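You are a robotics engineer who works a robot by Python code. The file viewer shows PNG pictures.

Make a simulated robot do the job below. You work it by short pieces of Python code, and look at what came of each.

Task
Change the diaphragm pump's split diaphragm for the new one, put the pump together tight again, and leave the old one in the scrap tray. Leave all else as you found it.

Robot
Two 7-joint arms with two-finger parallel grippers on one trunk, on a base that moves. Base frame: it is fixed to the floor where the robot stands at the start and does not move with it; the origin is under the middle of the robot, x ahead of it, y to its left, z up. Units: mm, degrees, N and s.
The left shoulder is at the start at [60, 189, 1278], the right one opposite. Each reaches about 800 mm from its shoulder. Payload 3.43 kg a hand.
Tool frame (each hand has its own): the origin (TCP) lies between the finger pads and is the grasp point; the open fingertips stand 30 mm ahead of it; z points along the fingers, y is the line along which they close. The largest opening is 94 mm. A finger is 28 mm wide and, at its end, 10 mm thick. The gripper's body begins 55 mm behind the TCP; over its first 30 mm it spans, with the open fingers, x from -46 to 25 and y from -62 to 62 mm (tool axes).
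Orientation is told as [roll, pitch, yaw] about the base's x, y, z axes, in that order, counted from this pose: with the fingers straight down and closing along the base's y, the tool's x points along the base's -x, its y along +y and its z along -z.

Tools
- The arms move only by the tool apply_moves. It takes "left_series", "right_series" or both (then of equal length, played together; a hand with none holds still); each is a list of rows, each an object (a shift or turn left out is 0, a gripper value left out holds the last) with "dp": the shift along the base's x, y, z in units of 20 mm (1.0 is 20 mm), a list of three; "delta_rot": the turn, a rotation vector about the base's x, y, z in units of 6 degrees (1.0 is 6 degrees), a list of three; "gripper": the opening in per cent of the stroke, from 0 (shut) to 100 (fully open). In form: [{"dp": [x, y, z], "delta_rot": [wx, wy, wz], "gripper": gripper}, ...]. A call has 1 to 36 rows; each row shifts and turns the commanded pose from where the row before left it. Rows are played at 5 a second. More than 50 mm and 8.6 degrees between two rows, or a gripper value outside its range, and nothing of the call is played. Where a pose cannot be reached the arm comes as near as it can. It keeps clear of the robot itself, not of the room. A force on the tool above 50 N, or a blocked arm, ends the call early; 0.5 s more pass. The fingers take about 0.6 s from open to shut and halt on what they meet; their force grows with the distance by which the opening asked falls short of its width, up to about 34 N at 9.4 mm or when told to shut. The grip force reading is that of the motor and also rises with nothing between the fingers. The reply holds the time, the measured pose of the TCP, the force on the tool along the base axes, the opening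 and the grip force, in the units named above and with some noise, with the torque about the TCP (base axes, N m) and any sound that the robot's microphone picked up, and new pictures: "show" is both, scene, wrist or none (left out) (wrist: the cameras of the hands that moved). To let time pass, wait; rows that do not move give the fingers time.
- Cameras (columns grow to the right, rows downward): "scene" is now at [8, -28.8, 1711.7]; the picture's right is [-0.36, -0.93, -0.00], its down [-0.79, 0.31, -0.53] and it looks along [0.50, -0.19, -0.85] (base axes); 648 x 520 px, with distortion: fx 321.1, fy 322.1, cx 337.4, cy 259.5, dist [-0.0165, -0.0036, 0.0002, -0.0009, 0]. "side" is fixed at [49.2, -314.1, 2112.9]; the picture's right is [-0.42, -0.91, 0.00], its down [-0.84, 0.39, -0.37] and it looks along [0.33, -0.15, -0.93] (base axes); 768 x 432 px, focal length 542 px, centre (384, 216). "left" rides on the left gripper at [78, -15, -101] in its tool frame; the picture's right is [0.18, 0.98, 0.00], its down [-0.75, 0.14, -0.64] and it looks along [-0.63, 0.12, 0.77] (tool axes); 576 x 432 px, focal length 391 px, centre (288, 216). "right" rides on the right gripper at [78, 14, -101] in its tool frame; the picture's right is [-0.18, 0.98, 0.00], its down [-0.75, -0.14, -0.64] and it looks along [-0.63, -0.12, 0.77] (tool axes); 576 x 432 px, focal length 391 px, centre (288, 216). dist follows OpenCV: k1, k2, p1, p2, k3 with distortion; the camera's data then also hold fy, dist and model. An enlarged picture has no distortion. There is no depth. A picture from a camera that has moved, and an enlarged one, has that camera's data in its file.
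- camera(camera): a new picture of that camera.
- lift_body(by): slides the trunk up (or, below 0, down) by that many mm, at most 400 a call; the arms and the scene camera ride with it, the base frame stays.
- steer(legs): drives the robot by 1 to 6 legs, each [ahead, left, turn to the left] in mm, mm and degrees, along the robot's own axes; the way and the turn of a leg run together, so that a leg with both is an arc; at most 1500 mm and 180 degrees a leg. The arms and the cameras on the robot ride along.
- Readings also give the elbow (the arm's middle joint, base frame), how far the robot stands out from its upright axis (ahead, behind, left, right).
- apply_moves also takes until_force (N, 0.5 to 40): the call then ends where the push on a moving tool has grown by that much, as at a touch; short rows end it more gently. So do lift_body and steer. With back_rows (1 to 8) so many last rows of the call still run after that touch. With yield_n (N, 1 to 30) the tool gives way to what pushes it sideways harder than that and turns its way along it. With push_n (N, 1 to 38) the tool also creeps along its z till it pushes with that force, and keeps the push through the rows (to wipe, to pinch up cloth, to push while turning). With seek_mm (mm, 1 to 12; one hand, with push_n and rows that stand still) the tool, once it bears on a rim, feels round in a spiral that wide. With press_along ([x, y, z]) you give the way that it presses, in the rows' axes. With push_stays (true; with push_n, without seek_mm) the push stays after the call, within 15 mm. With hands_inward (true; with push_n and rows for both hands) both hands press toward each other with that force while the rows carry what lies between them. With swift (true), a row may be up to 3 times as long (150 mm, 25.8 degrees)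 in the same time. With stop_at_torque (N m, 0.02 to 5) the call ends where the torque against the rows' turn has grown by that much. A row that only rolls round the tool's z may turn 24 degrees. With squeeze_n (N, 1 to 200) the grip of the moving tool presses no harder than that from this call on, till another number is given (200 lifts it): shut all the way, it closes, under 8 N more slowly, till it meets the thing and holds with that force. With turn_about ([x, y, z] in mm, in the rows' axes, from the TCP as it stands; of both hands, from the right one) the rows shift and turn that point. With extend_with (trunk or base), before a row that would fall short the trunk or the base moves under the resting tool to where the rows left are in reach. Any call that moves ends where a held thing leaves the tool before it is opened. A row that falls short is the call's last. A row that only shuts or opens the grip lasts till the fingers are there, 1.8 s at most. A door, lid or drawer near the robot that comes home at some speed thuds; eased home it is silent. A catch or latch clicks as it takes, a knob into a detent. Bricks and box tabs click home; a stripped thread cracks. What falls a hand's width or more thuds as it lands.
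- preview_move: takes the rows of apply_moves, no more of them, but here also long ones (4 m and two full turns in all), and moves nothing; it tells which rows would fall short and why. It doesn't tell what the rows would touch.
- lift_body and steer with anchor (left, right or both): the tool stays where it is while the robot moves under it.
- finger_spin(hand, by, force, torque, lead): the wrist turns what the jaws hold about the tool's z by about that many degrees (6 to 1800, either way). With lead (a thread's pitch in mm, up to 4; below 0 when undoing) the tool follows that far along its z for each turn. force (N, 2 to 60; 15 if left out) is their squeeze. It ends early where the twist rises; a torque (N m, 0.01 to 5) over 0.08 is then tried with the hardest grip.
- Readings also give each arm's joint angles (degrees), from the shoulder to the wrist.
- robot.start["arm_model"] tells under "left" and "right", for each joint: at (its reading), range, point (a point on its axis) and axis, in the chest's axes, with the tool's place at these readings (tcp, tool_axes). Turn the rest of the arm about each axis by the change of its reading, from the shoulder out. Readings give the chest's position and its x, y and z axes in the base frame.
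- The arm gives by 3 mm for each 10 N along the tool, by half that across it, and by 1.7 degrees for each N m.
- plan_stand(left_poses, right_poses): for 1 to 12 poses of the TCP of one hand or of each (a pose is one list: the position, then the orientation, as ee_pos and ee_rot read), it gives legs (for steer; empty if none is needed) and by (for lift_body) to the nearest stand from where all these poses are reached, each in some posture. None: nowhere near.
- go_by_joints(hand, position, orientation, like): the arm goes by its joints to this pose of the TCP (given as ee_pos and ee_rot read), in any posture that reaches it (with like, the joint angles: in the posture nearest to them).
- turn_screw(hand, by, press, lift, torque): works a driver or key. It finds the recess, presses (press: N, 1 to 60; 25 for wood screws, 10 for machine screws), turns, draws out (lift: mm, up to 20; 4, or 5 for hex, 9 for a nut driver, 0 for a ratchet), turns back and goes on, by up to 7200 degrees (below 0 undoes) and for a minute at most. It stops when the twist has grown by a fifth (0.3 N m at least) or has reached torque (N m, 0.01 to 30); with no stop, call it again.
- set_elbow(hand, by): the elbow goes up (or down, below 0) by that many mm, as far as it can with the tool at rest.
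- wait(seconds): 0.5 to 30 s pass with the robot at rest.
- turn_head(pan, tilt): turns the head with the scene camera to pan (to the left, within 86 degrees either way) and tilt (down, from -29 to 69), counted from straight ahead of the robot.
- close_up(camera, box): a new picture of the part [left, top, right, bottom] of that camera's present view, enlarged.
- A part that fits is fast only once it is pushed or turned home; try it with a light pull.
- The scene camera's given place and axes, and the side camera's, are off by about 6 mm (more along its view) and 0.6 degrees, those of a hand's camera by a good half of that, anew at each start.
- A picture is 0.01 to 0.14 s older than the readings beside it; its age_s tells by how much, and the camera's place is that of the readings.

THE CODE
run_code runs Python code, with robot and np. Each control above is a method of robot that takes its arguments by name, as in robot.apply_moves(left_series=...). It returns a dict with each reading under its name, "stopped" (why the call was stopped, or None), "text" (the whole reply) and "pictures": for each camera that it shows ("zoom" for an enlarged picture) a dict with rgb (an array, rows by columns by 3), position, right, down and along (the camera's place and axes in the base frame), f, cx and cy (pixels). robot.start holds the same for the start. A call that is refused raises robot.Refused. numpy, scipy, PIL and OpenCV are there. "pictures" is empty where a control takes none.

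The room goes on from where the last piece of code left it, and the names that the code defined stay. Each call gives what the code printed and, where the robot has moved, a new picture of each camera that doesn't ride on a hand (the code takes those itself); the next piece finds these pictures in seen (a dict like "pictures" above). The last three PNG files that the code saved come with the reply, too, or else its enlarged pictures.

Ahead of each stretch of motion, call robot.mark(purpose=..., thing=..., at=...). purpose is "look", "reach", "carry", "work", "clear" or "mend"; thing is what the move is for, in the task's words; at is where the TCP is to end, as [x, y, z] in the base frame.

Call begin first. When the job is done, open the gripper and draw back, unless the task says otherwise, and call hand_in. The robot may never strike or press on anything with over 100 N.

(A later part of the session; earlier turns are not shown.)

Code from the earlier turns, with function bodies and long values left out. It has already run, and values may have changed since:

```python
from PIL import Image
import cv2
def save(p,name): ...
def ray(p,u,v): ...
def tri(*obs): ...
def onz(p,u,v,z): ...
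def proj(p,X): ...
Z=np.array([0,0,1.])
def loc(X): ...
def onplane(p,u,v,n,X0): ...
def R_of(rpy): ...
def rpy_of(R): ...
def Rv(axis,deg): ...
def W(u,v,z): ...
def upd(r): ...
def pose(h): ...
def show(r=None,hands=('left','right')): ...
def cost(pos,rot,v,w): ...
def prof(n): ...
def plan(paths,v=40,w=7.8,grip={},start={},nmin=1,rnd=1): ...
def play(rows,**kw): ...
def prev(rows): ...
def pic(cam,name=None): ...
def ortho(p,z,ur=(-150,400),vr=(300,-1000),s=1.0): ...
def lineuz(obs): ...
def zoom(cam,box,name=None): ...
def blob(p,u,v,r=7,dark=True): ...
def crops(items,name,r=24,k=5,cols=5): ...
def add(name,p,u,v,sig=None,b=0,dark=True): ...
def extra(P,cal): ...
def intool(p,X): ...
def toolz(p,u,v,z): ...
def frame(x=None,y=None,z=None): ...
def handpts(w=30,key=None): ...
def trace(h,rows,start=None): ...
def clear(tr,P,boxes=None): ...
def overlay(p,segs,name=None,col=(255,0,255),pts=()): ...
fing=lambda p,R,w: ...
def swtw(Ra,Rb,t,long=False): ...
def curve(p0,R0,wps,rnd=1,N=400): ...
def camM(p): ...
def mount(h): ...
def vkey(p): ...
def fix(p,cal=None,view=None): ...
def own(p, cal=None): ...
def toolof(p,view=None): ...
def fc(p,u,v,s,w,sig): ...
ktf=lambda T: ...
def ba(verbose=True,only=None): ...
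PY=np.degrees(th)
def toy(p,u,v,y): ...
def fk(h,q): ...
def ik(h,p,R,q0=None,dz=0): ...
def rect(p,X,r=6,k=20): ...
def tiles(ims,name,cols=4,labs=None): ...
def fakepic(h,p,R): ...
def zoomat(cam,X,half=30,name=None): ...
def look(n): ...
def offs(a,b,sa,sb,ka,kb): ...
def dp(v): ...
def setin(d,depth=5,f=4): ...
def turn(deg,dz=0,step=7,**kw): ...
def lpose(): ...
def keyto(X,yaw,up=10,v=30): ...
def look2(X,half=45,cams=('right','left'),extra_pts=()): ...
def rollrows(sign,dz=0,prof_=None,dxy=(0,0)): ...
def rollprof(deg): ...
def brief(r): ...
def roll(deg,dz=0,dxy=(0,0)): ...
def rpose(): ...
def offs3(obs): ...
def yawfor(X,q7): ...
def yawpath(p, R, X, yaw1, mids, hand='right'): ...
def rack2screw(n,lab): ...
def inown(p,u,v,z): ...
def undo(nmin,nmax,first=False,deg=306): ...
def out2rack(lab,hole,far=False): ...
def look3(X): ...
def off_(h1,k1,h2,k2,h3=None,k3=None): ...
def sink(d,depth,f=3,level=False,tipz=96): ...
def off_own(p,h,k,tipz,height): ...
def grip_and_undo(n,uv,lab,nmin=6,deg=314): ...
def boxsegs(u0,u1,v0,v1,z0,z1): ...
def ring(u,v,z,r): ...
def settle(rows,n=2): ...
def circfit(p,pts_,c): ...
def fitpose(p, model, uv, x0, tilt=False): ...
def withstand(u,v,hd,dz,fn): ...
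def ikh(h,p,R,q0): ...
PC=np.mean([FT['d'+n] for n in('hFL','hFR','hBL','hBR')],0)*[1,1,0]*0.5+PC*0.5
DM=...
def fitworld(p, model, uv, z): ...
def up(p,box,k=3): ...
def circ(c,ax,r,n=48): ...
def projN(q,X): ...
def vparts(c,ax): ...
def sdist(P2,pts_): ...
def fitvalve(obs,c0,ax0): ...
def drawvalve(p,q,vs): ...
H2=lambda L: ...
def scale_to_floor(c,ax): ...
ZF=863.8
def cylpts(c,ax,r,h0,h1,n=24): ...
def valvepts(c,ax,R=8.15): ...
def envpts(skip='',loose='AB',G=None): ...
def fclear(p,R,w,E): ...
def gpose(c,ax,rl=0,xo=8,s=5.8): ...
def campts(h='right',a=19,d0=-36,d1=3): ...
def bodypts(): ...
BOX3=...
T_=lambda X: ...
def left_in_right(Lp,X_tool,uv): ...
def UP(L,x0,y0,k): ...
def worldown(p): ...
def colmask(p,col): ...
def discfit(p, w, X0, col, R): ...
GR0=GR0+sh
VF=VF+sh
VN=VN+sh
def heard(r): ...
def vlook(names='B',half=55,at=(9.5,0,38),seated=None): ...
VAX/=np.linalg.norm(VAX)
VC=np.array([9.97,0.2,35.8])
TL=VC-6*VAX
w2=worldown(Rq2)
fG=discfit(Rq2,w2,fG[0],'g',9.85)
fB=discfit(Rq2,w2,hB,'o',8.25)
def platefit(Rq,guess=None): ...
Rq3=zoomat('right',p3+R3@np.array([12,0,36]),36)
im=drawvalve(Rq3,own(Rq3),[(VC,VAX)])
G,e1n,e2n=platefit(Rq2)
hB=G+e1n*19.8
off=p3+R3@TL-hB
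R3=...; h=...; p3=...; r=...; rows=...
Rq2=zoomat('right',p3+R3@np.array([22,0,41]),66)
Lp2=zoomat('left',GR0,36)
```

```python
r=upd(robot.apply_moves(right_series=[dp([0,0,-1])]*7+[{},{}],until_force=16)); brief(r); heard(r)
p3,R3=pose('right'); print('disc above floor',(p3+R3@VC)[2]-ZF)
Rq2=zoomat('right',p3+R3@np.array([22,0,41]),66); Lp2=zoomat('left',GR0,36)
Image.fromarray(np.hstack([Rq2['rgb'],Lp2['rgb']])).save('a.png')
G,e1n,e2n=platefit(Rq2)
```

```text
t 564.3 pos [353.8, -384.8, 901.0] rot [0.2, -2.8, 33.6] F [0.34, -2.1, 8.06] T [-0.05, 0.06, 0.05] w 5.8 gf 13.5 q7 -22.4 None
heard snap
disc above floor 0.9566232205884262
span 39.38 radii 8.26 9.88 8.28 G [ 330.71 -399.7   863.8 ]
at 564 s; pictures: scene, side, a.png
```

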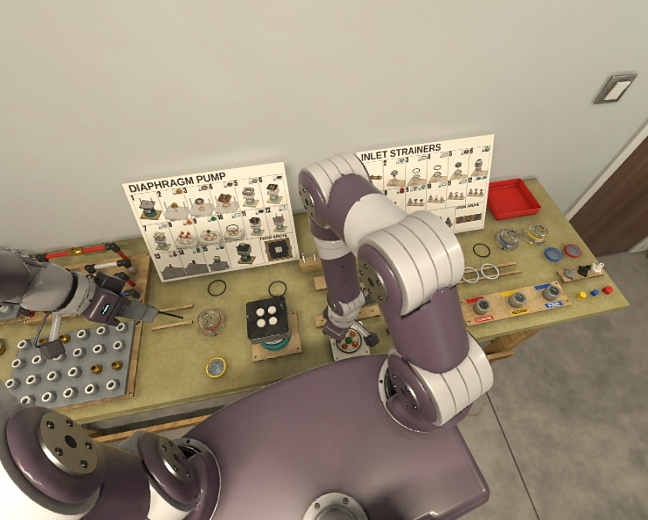

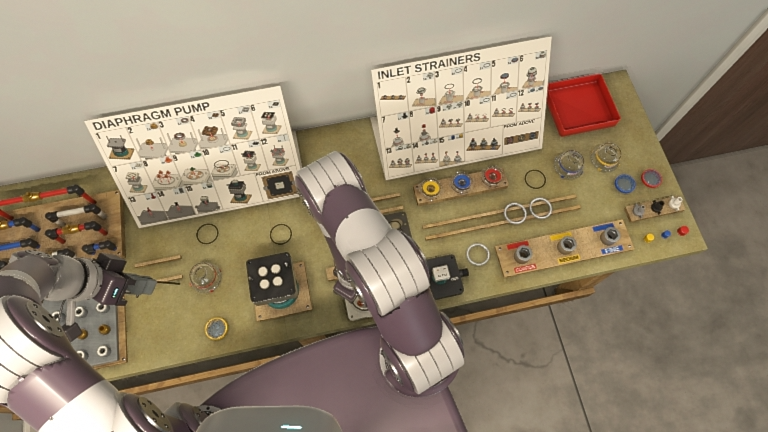

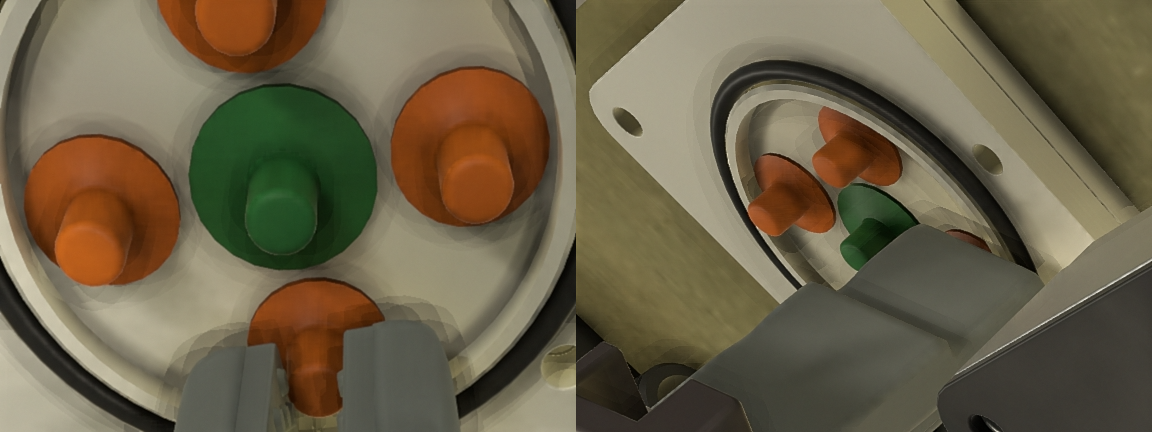

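```python
p3,R3=pose('right'); print(R3.T@(G-p3),np.degrees(np.arctan2(e1n[1],e1n[0])))
Rg=frame(x=-e1n,z=-Z); pG=np.r_[G[:2],ZF+3.6+30]
robot.mark(purpose='reach',thing='valve plate, by its green centre stem',at=pG.tolist())
st=pG+e1n*20+[0,0,2]
rows=[dp([0,0.2,2.2]),{'gripper':9.8/94*100},{}]+plan({'right':[(st,Rg)]},v=4,w=2)['right_series']+[{},{}]
r=upd(robot.apply_moves(right_series=rows)); brief(r); heard(r)
p3,R3=pose('right'); Rq2=zoomat('right',p3+R3@np.array([18,0,36]),70,'a.png')
G,e1n,e2n=platefit(Rq2,(G+e2n*19.8,G,G-e2n*19.8)); print('green in tool',R3.T@(G-p3),R3.T@e1n)
```

```text
[29.26  0.24 35.81] 32.93399026524954
t 565.8 pos [348.9, -389.1, 899.5] rot [-0.3, -0.4, 32.9] F [0.16, -0.29, 0.08] T [0.04, -0.01, -0.04] w 10.1 gf 0.0 q7 -25.8 None
span 39.4 radii 8.26 9.86 8.28 G [ 331.88 -400.48  863.8 ]
green in tool [20.72 -0.12 35.56] [-1.   -0.    0.01]
at 566 s; pictures: scene, side, a.png
```

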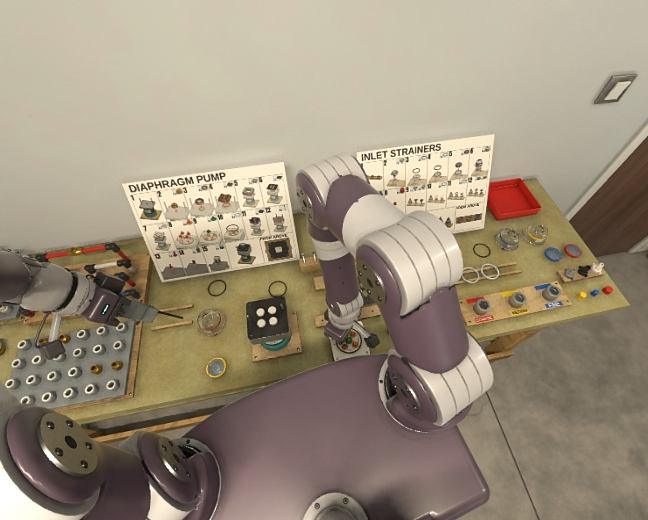

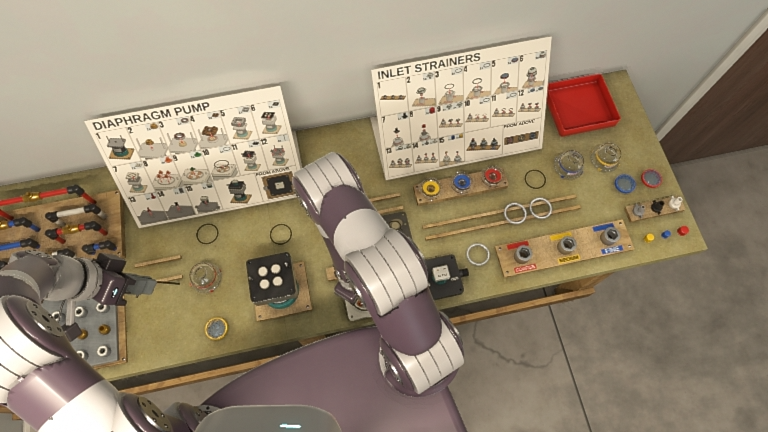

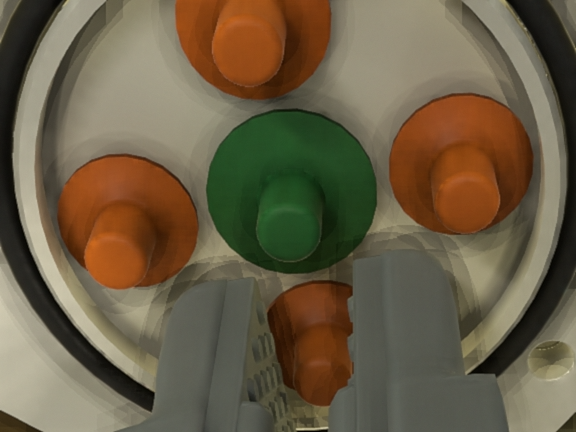

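```python
d=R3@np.array([20.7,-0.1,0]); d[2]=0
rows=[dp(d*f+[0,0,z]) for f,z in((0.1,0),(0.2,-0.3),(0.2,-0.4),(0.2,-0.4),(0.2,-0.4),(0.1,-0.3))]+[{},{}]
r=upd(robot.apply_moves(right_series=rows,until_force=2.5)); brief(r); heard(r)
p3,R3=pose('right'); Rq2=zoomat('right',p3+R3@np.array([8,0,34]),80); Lp2=zoomat('left',GR0,36)
Image.fromarray(np.hstack([Rq2['rgb'],Lp2['rgb']])).save('a.png')
w2=worldown(Rq2); fA=discfit(Rq2,w2,G-e1n*19.7,'o',8.25); print(fA,R3.T@(fA[0]-p3))
```

```text
t 567.6 pos [331.8, -398.9, 896.4] rot [-0.3, -0.4, 32.9] F [-0.09, 0.18, 0.04] T [-0.02, -0.03, -0.03] w 10.1 gf 0.1 q7 -28.3 None
(array([ 315.43, -409.25,  863.8 ]), np.float64(8.16), 342) [19.6   0.37 32.46]
at 568 s; pictures: scene, side, a.png
```

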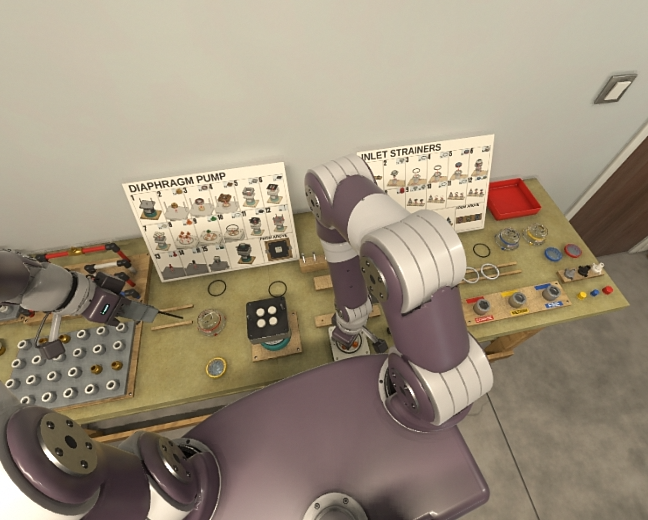

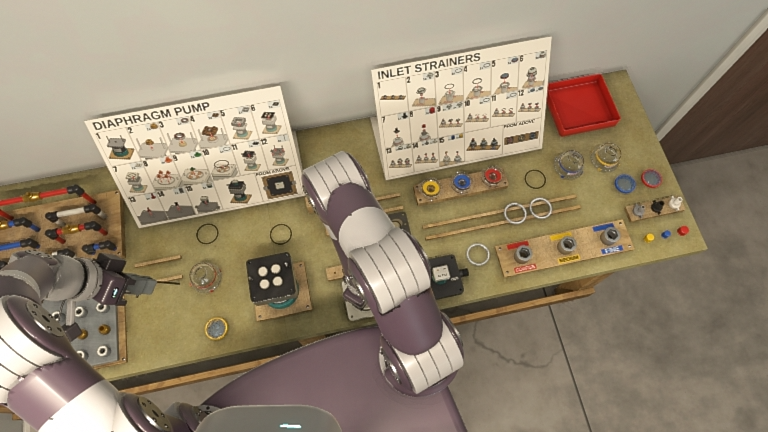

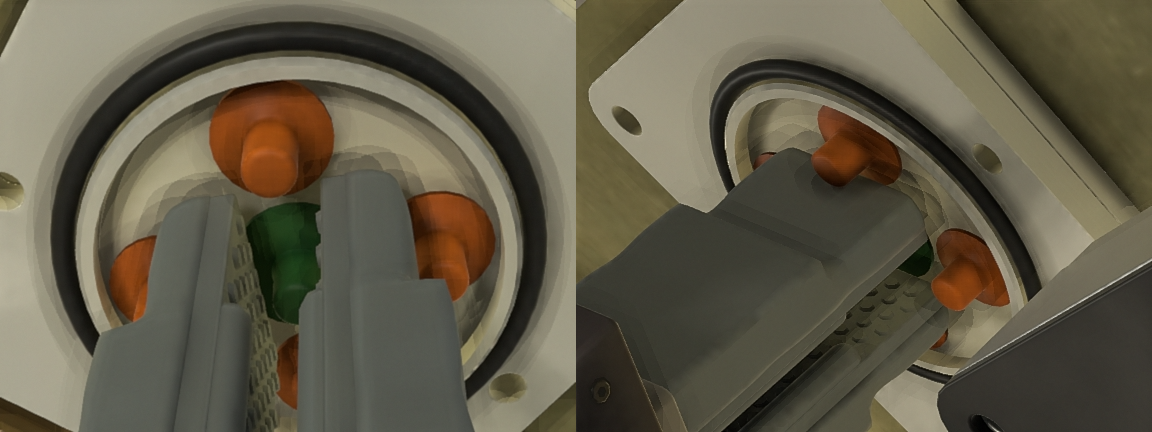

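```python
r=upd(robot.apply_moves(right_series=[{'gripper':0},{},{}],squeeze_n=18)); brief(r); heard(r)
pPick=pose('right')
robot.mark(purpose='carry',thing='valve plate, back onto the pump',at=[PC[0],PC[1],1033])
r=upd(robot.apply_moves(right_series=[dp([0,0,1]),dp([0,0,2]),dp([0,0,3]),dp([0,0,3]),dp([0,0,2]),{},{},{}])); brief(r); heard(r)
p3,R3=pose('right'); Rf=pic('right','r_full.png'); Lp2=zoomat('left',G+[0,0,5],60,'l_z.png')
```

```text
t 568.6 pos [331.4, -398.6, 896.4] rot [-0.4, -0.3, 32.6] F [-0.04, -0.34, 0.78] T [-0.05, 0.02, 0.0] w 5.6 gf 18.1 q7 -27.9 None
t 570.3 pos [329.6, -399.0, 908.5] rot [-0.2, -0.1, 32.6] F [-0.21, 0.16, -0.34] T [0.01, -0.02, -0.01] w 0.0 gf 26.7 q7 -27.9 None
at 570 s; pictures: scene, side, r_full.png, l_z.png
```

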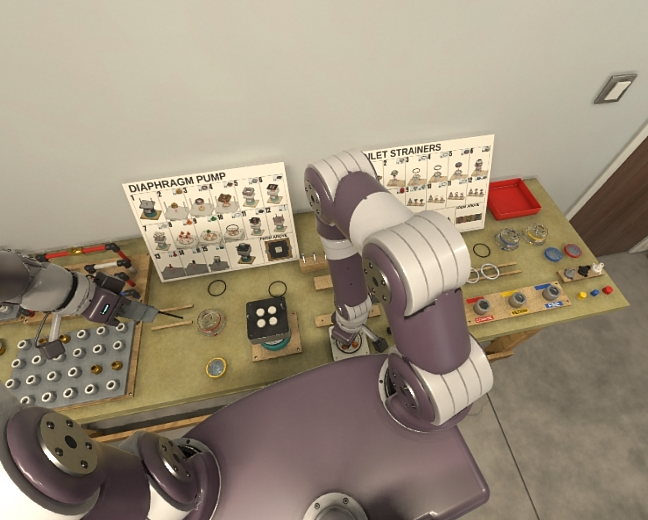

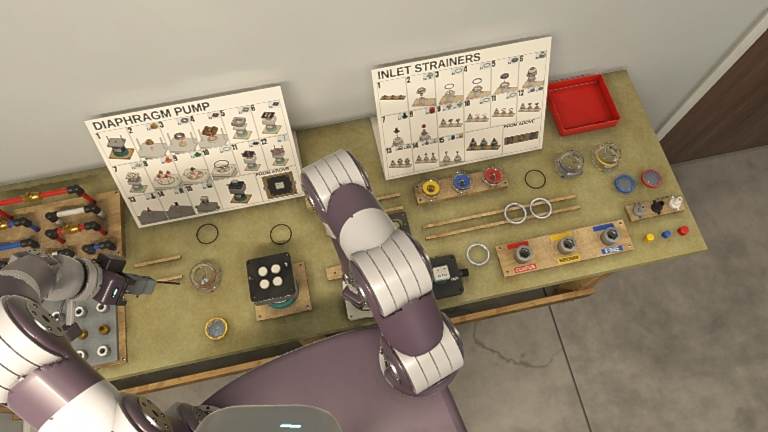

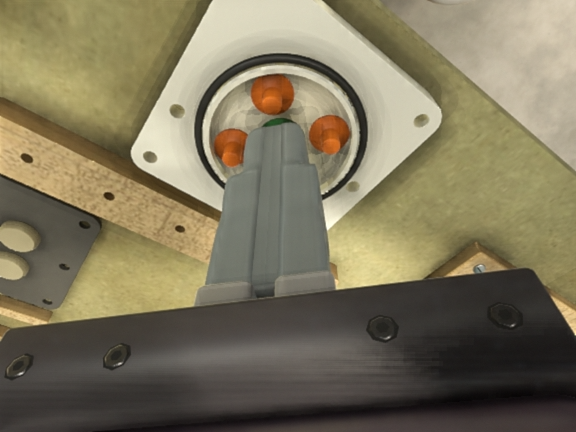

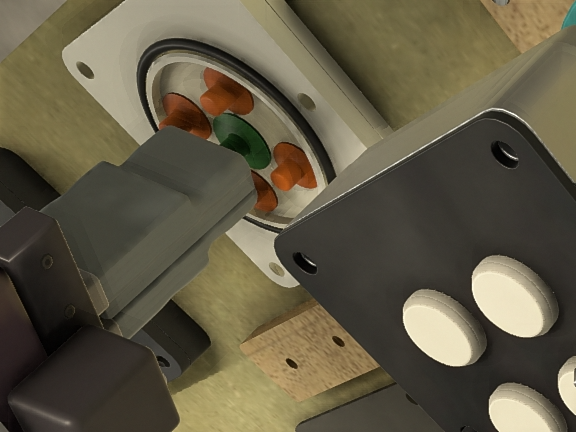

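```python
Lp3=zoomat('left',GR0,36); Rq3=zoomat('right',G,75)
Image.fromarray(np.hstack([Rq3['rgb'],Lp3['rgb']])).save('a.png')
Image.fromarray(up(Lp3,(150,60,470,380),3)).save('b.png')
print(r['text'])
```

```text
t: 570.3
left_ee_pos: [465.3, -12.1, 1139.3]
left_ee_rot: [-15.5, -18.4, -49.2]
left_force: [0.6, 0.3, -0.8]
left_mean force: [0.04, -0.13, -0.36]
left_wrist_torque: [-0.01, 0.0, -0.06]
left_width: 3.1
left_finger_force: 33.9
left_joint angles: [22.0, 5.3, 39.2, 99.7, 30.5, 48.5, -94.0]
left_elbow: [289.3, 9.5, 1523.3]
right_ee_pos: [329.6, -399.0, 908.5]
right_ee_rot: [-0.2, -0.1, 32.6]
right_force: [-0.5, 0.0, -0.6]
right_mean force: [-0.21, 0.16, -0.34]
right_wrist_torque: [0.01, -0.02, -0.01]
right_width: 0.0
right_finger_force: 26.7
right_joint angles: [-7.9, 36.9, 49.9, 112.2, 0.5, -19.4, -27.9]
right_elbow: [382.8, -394.9, 1379.8]
right joints allow a turn about the tool's z of: [200.0, -140.0]
trunk travel left (down, up): [-852.0, 138.0]
robot x, y, heading: [76.1, -226.2, -2.8]
stands out: [429.0, 252.0, 376.0, 262.0]
chest position: [79.4, -225.8, 1279.6]
chest axes: [[0.9989, -0.0471, -0.0013], [0.0471, 0.9989, -0.0004], [0.0013, 0.0003, 1.0]]
head pan, tilt: [-21.1, 57.7]
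at 570 s; pictures: a.png, b.png
```

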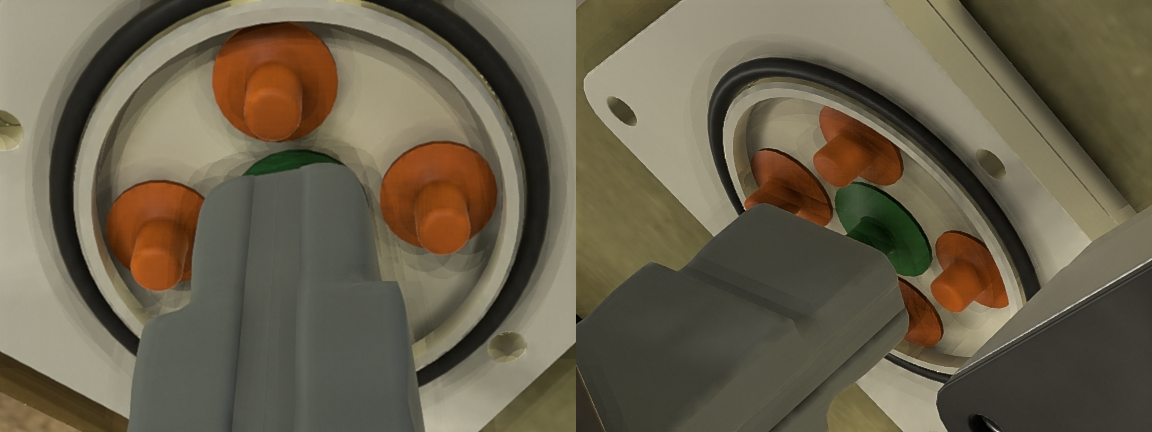

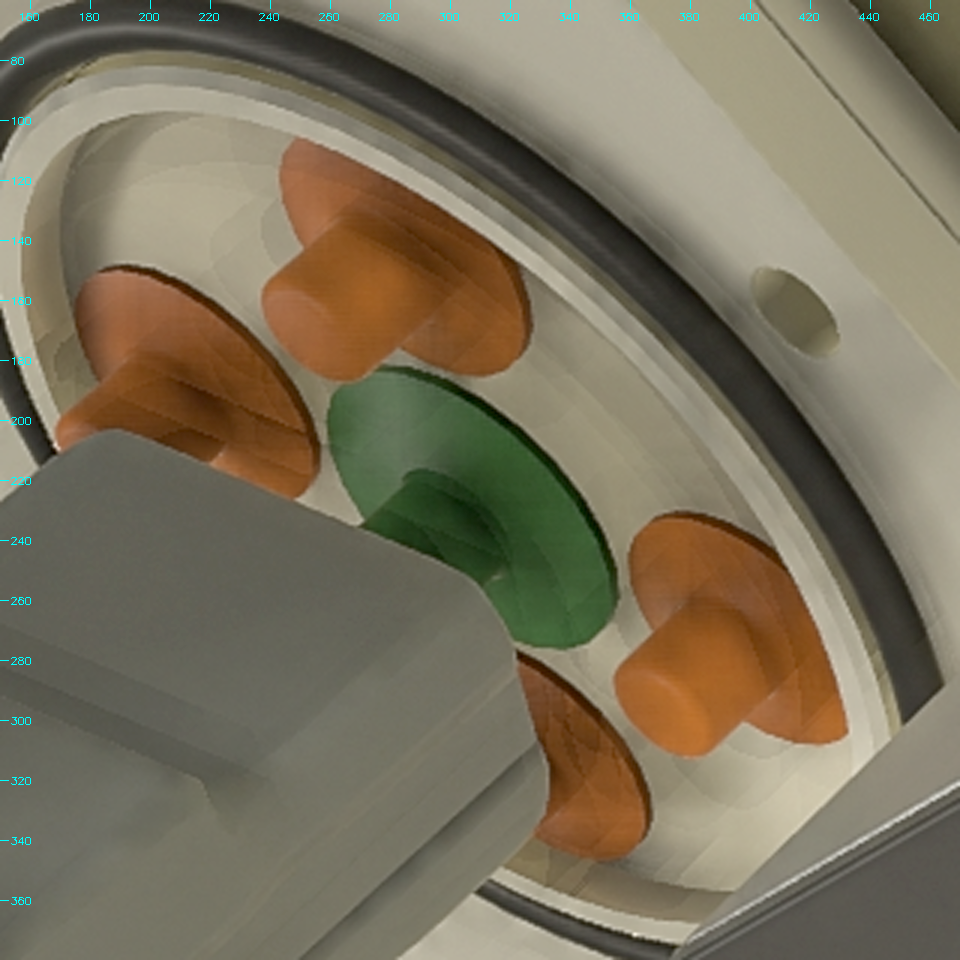

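```python
w3=worldown(Rq3)
fA=discfit(Rq3,w3,G-e1n*19.7,'o',8.25); fF=discfit(Rq3,w3,G+e2n*19.7,'o',8.25); fN=discfit(Rq3,w3,G-e2n*19.7,'o',8.25); print(fA,fF,fN)
e2n=fF[0]-fN[0]; print(np.linalg.norm(e2n)); e2n/=np.linalg.norm(e2n); e1n=np.cross(e2n,Z); G=(fF[0]+fN[0])/2
yawP=np.degrees(np.arctan2(e1n[1],e1n[0]))-45; print(G,yawP,np.linalg.norm(fA[0]-G))
# plate width from the full picture
wf=worldown(Rf)
for uv in[(150,157),(421,120),(177,111),(353,187)]:
    X=onz(wf,*uv,ZF); print(uv,Rv(Z,yawP).T@(X-G))
Image.fromarray(up(Rf,(110,0,460,260),3)).save('a.png')
print(DM)
```

```text
(array([ 313.11, -409.27,  863.8 ]), np.float64(8.21), 353) (array([ 319.87, -382.23,  863.8 ]), np.float64(8.29), 286) (array([ 340.14, -416.03,  863.8 ]), np.float64(8.38), 188)
39.41193083998259
[ 330.   -399.13  863.8 ] -14.042753444601647 19.698734994196265
(150, 157) [ 39.43 -39.93   0.  ]
(421, 120) [-40.1   39.34   0.  ]
(177, 111) [ 13.64 -39.98   0.  ]
(353, 187) [ 0.02 39.87  0.  ]
{'hBL': [40, 40, 0], 'hBR': [40, -40, 0], 'hFL': [-40, 40, 0], 'hFR': [-40, -40, 0], 'pFL': [-14, 14, 3.8], 'pFR': [-14, -14, 3.8], 'pBL': [14, 14, 3.8], 'pBR': [14, -14, 3.8], 'pinL': [0, 40, 0], 'pinR': [14, -40, 0]}
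at 570 s; pictures: a.png
```

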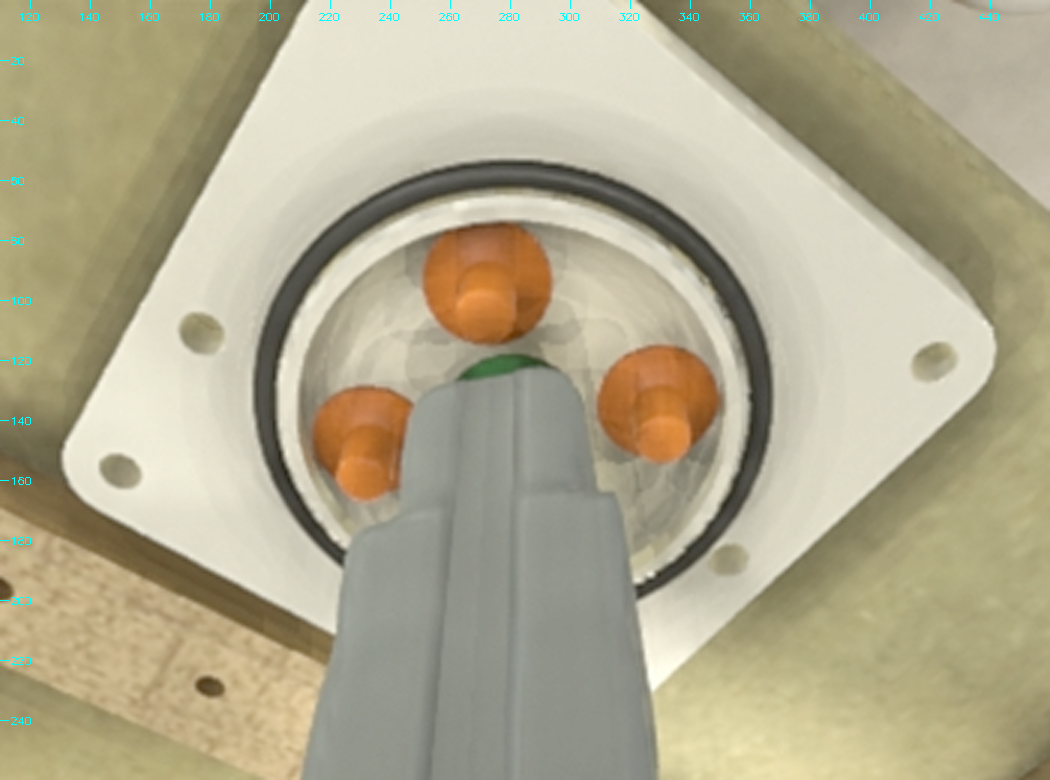

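```python
for uv in UP([(290,20),(180,240),(80,420),(660,685),(850,512),(970,400),(650,25),(850,210)],110,0,3):
    X=onz(wf,*uv,ZF); print((Rv(Z,yawP).T@(X-G)).round(1),end=' ')
R4=R_of([0,0,yawP]); p4=np.r_[G[:2],ZF+30+12.5]
robot.mark(purpose='mend',thing='valve plate, gripped anew across its four orange stems',at=[G[0],G[1],ZF+34.3])
p3,R3=pose('right')
rows=plan({'right':[(p4+[0,0,1.5],swtw(R3,R4,0.6)),(p4,R4)]},grip={'right':(43,0.1)})
r=play(settle(rows,3),squeeze_n=200); brief(r)
p3,R3=pose('right'); Rq3=zoomat('right',G,75,'a.png'); w3=worldown(Rq3)
def platefit4(Rq,G,yawP,z=ZF):
    w=worldown(Rq); M=Rv(Z,yawP); out=[]
    for s in[(-1,-1),(-1,1)]: out.append(discfit(Rq,w,np.r_[G[:2],z]+M@np.array([13.95*s[0],13.95*s[1],0]),'o',8.25))
    g=discfit(Rq,w,np.r_[G[:2],z],'g',9.85); d=out[1][0]-out[0][0]; yw=np.degrees(np.arctan2(d[1],d[0]))-90
    print('span',np.linalg.norm(d).round(2),[o[1:] for o in out],g,'yaw',yw,'from oranges',(out[0][0]+out[1][0])/2+Rv(Z,yw)@np.array([13.95,0,0]))
    return g[0],yw
G,yw=platefit4(Rq3,G,yawP); print('in tool',R3.T@(G-p3))
```

```text
[-25.6 -48.6   0. ] [  4.  -47.6   0. ] [ 35.  -47.8   0. ] [25.2 47.5  0. ] [-16.9  47.8   0. ] [-39.1  47.6   0. ] [-48.6 -16.5   0. ] [-47.4  15.9   0. ] t 572.6 pos [330.8, -400.4, 906.4] rot [0.0, -0.2, -13.6] F [0.22, -0.14, 0.04] T [0.02, -0.01, -0.01] w 42.5 gf 0.1 q7 18.5 None
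span 27.8 [(np.float64(8.26), 333), (np.float64(8.24), 347)] (array([ 331.16, -399.82,  863.8 ]), np.float64(9.85), 397) yaw -14.139253667108179 from oranges [ 331.18 -399.89  863.8 ]
in tool [-0.06  0.65 42.6 ]
at 573 s; pictures: scene, side, a.png
```

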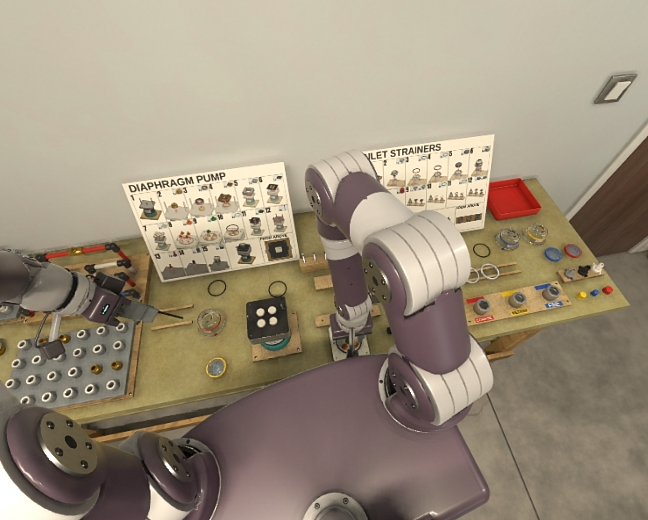

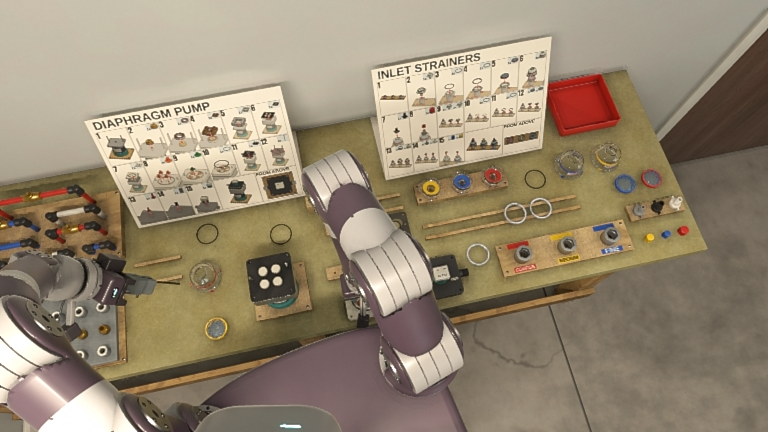

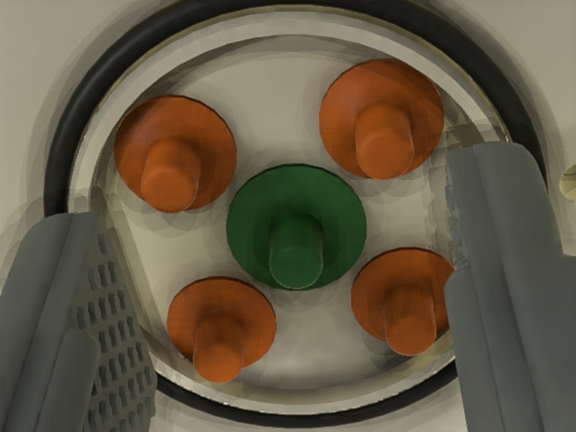

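```python
d=R3@np.array([0,0.6,0])
rows=[{'dp':((d+[0,0,-2])/20).tolist(),'delta_rot':[0,0,-0.5/6]},dp([0,0,-2.5]),dp([0,0,-1.5])]+[dp([0,0,-1])]*5
r=upd(robot.apply_moves(right_series=rows,until_force=2.5)); brief(r)
p3,R3=pose('right'); Rq3=zoomat('right',G,75); Lp3=zoomat('left',GR0,36)
Image.fromarray(np.hstack([Rq3['rgb'],Lp3['rgb']])).save('a.png')
G,yw=platefit4(Rq3,G,yawP); print('in tool',R3.T@(G-p3))
```

```text
t 574.7 pos [331.3, -398.7, 898.3] rot [-0.1, -0.1, -14.2] F [0.1, -0.6, 0.8] T [-0.05, 0.0, 0.01] w 42.5 gf 0.1 q7 19.1 stopped in row 8 (right hand): the force on the tool changed by as much as was asked; the commanded pose now lies on the row's line, as far along as the tool got
span 27.85 [(np.float64(8.28), 318), (np.float64(8.27), 361)] (array([ 331.72, -398.72,  863.8 ]), np.float64(9.88), 408) yaw -14.323819585786111 from oranges [ 331.72 -398.79  863.8 ]
in tool [-0.35  0.14 34.5 ]
at 575 s; pictures: scene, side, a.png
```

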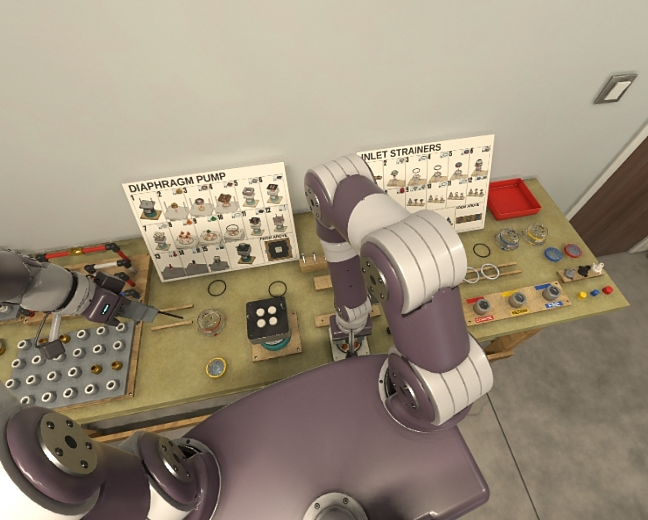

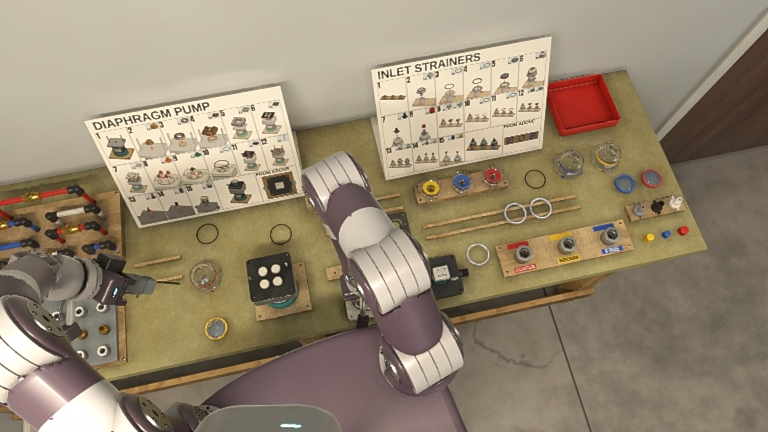

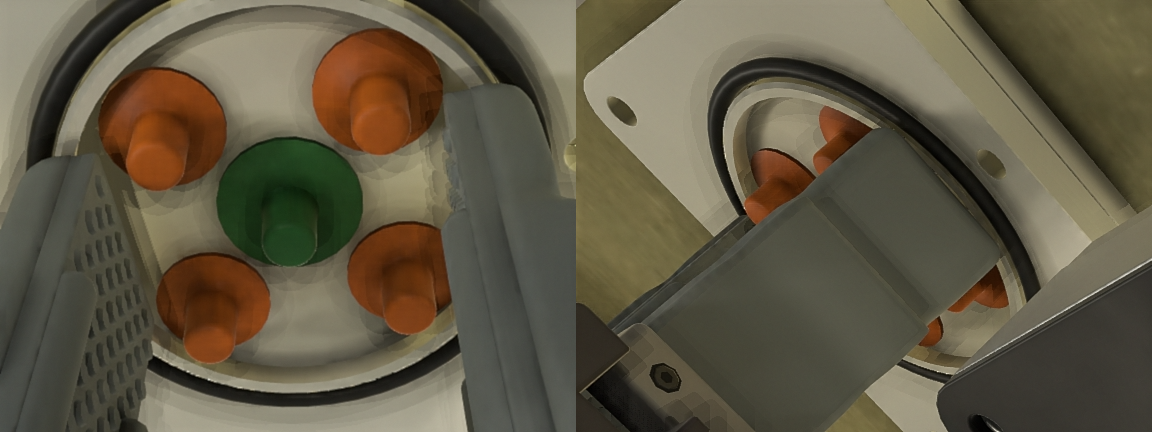

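```python
g=lambda w:{'gripper':w/94*100}
r=upd(robot.apply_moves(right_series=[g(38.2),g(34.6),g(31.0),{},{}])); brief(r); heard(r)
Rq4=zoomat('right',G,75); Lp3=zoomat('left',GR0,36)
Image.fromarray(np.hstack([Rq4['rgb'],Lp3['rgb']])).save('a.png')
```

```text
t 576.0 pos [330.8, -399.8, 897.5] rot [-0.1, 0.0, -14.2] F [-0.1, 0.29, 0.05] T [-0.04, 0.02, 0.0] w 33.5 gf 9.1 q7 18.9 None
at 576 s; pictures: scene, side, a.png
```

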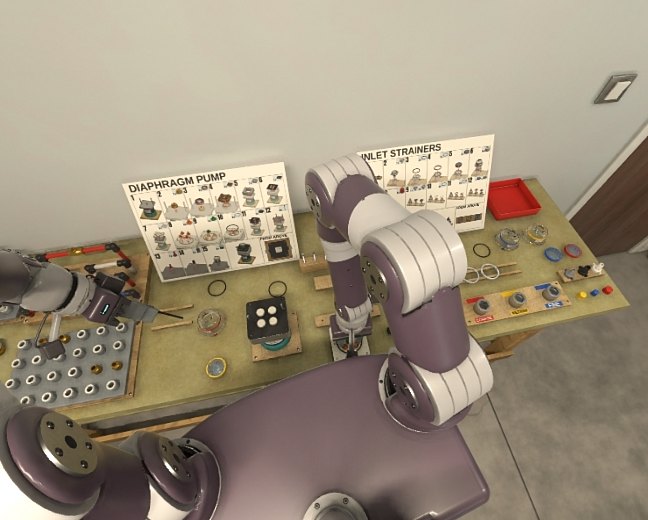

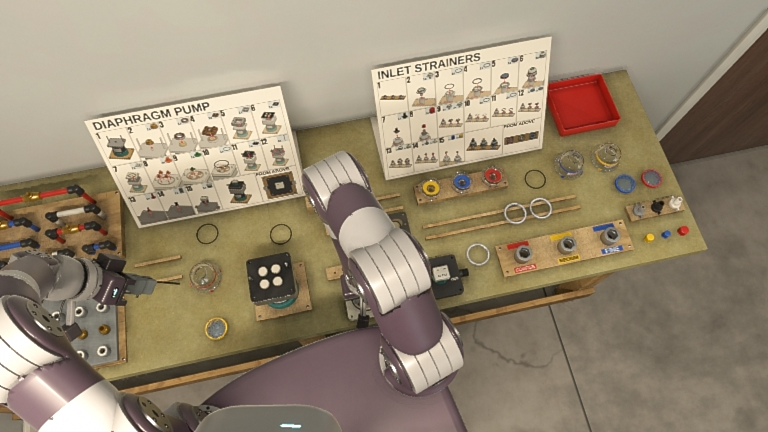

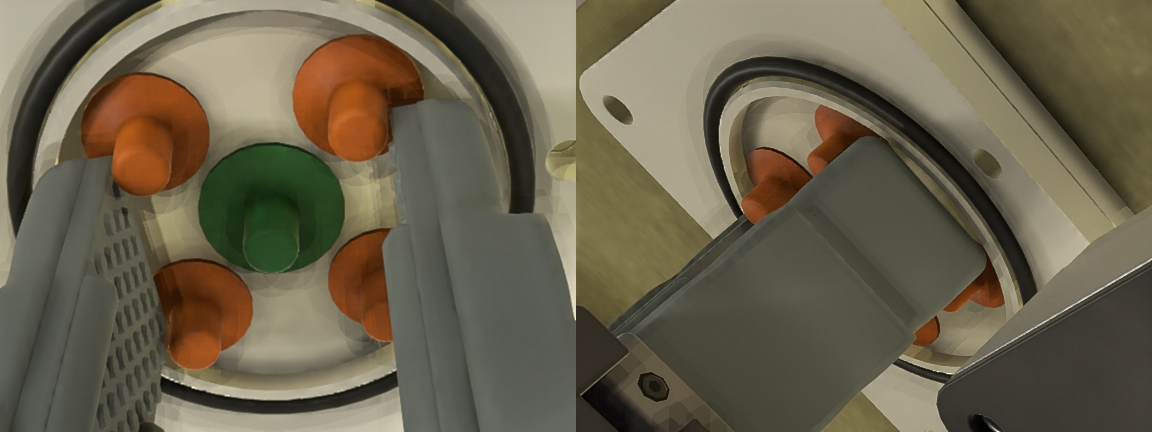

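```python
BX=[200,60,400,210]
I0=zoom('right',BX)
robot.mark(purpose='carry',thing='valve plate, back onto the pump',at=[PC[0],PC[1],1033.5])
r=upd(robot.apply_moves(right_series=[dp([0,0,1]),dp([0,0,2]),dp([0,0,3]),dp([0,0,2])])); brief(r); heard(r)
I1=zoom('right',BX)
r=upd(robot.wait(seconds=0.8)); brief(r)
I2=zoom('right',BX); Lp3=zoomat('left',GR0,50)
def gcen(p):
    m=colmask(p,'g'); ys,xs=np.nonzero(m); return np.array([xs.mean(),ys.mean(),m.sum()]).round(1)
print(gcen(I0),gcen(I1),gcen(I2),I0['f'])
Image.fromarray(np.hstack([I2['rgb'],Lp3['rgb']])).save('a.png')
```

```text
t 577.2 pos [332.0, -398.6, 906.3] rot [-0.1, 0.0, -14.2] F [0.0, 0.2, -1.0] T [0.0, -0.02, 0.03] w 33.5 gf 8.9 q7 19.2 None
t 578.0 pos [332.0, -398.6, 906.2] rot [-0.1, 0.0, -14.2] F [0.06, -0.11, -1.14] T [0.03, -0.01, -0.03] w 33.5 gf 9.3 q7 19.2 None
[  233.6   264.9 14772. ] [  233.5   264.8 14732. ] [  233.4   264.8 14745. ] 1126.4
at 578 s; pictures: scene, side, a.png
```

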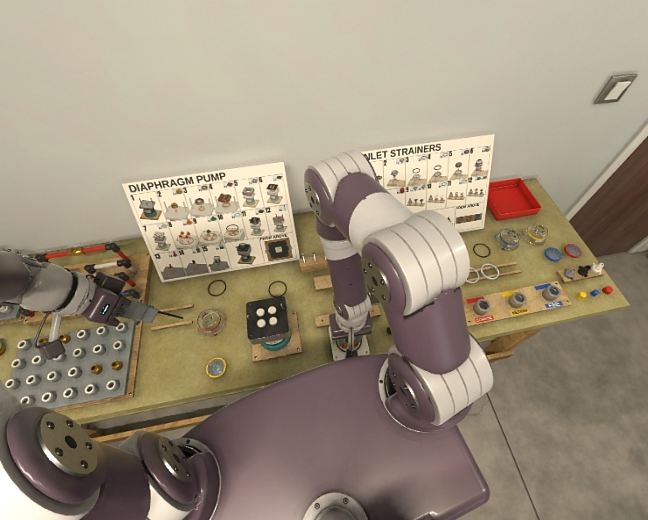

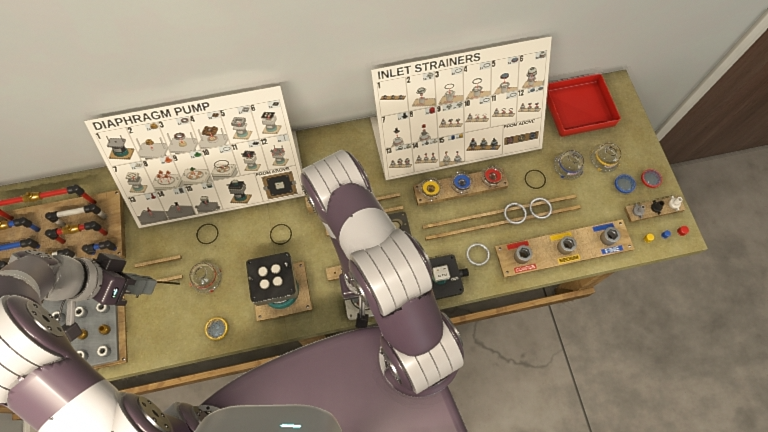

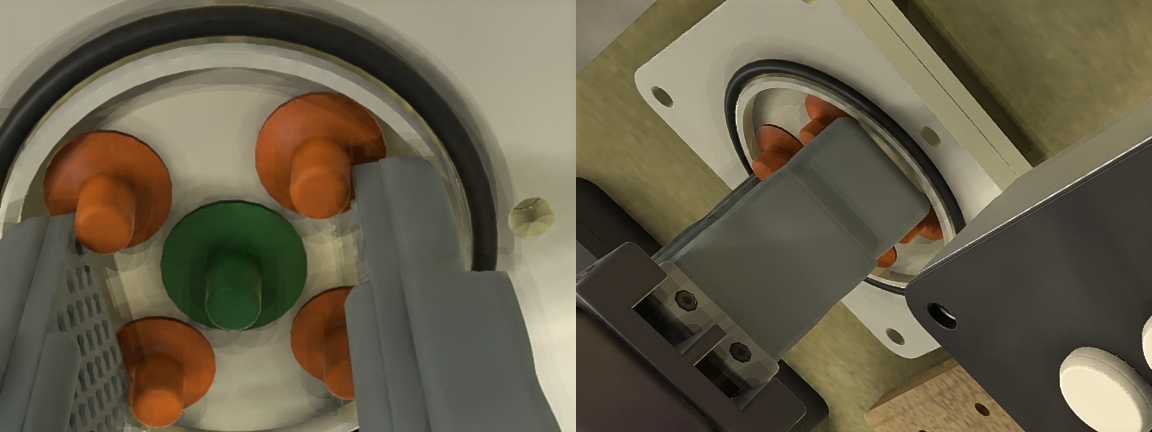

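```python
p3,R3=pose('right'); Rq4=zoomat('right',p3+R3@np.array([0,0,33.7]),75)
Gh,yw=platefit4(Rq4,p3,-14.2,p3[2]-33.7); PLT=R3.T@(Gh-p3); dyaw=yw-rpy_of(R3)[2]; print('plate in tool',PLT,dyaw)
Lref=zoomat('left',W(0,0,990),80,'lref.png')
Rt=R_of([0,0,PY-dyaw]); pt=np.r_[PC[:2],1066]-(Rt@PLT)*[1,1,0]
rows=plan({'right':[(p3+[6,10,70],R3),(W(-25,-118,1062),Rt),(W(-4,-40,1074),Rt),(pt,Rt)]},v=24)
tr=trace('right',rows['right_series'])
PLP=np.array([[x,y,z] for x in(-48,0,48) for y in(-48,-24,0,24,48) for z in(34,50)],float)
print(len(tr),clear(tr,PLP,BOX3),clear(tr[4:],PLP,BOX3)); prev(rows)
r=play(settle(rows,3)); brief(r); heard(r)
Rf=pic('right','r_full.png'); Lh=zoomat('left',W(0,0,1000),80,'l_z.png')
```

```text
span 27.34 [(np.float64(8.24), 305), (np.float64(8.21), 304)] (array([ 331.48, -398.33,  872.5 ]), np.float64(9.81), 413) yaw -14.277871898885692 from oranges [ 331.56 -398.39  872.5 ]
plate in tool [ 0.57  0.19 33.7 ] -0.07787189888569124
16 (np.float64(6.3), 15, 'pin2', array([ 0., 48., 50.])) (np.float64(6.3), 11, 'pin2', array([ 0., 48., 50.]))
every row is in reach
t 582.6 pos [429.6, -226.2, 1065.9] rot [-0.2, -0.1, -12.7] F [-0.15, -0.02, -1.29] T [-0.01, 0.0, -0.02] w 33.7 gf 8.9 q7 45.6 None
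at 583 s; pictures: scene, side, lref.png, r_full.png, l_z.png
```

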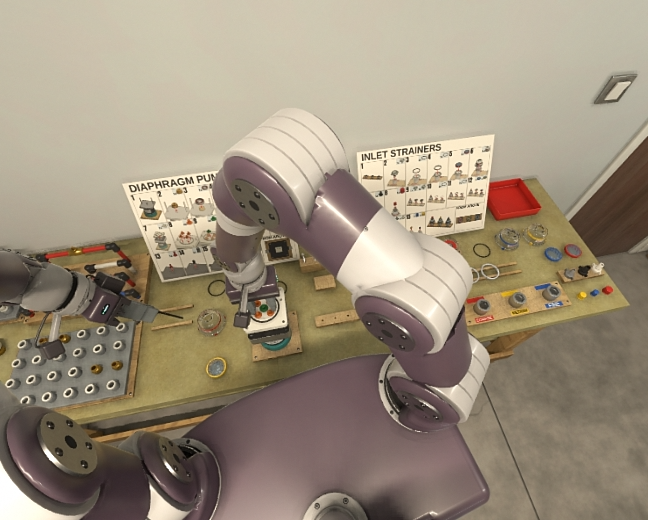

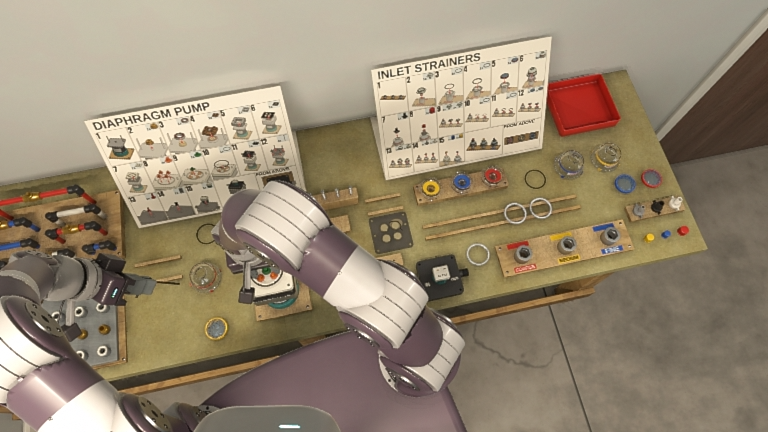

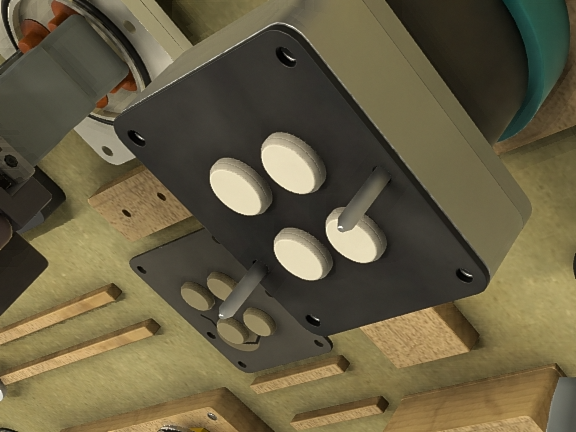

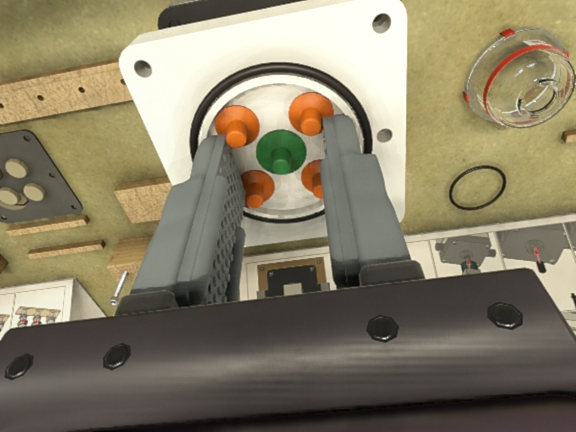

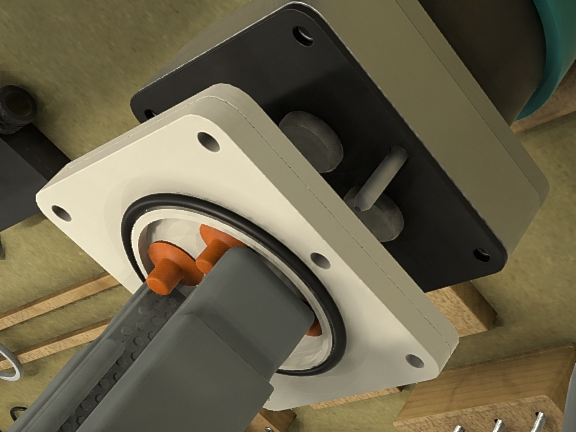

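```python
p3,R3=pose('right'); Pc=p3+R3@PLT; zP=Pc[2]; zD=983.6
ims=[];labs=[];FE={}
for n,(u,v) in {'FL':(-40,40),'FR':(-40,-40),'pin':(0,40),'BL':(40,40)}.items():
    X=W(u,v,zP); p=zoomat('left',X,36); FE['P'+n]=(p,X); ims.append(rect(p,X,7,20)); labs.append('P'+n)
for n,(u,v) in {'FL':(-40,40),'FR':(-40,-40),'pin':(0,40),'BL':(40,40)}.items():
    X=W(u,v,zD); p=zoomat('left',X,36); FE['D'+n]=(p,X); im=rect(p,X,7,20); ims.append((255*(im/255)**0.5).astype('u1')); labs.append('D'+n)
for im in ims: cv2.circle(im,(140,140),50,(0,255,255),1); cv2.drawMarker(im,(140,140),(255,0,255),0,8,1)
tiles(ims,'a.png',4,labs)
Rz=zoom('right',[110,0,260,112]); Image.fromarray(up(Rz,(0,0,576,432),2)).save('b.png')
```

```text
at 583 s; pictures: a.png, b.png
```

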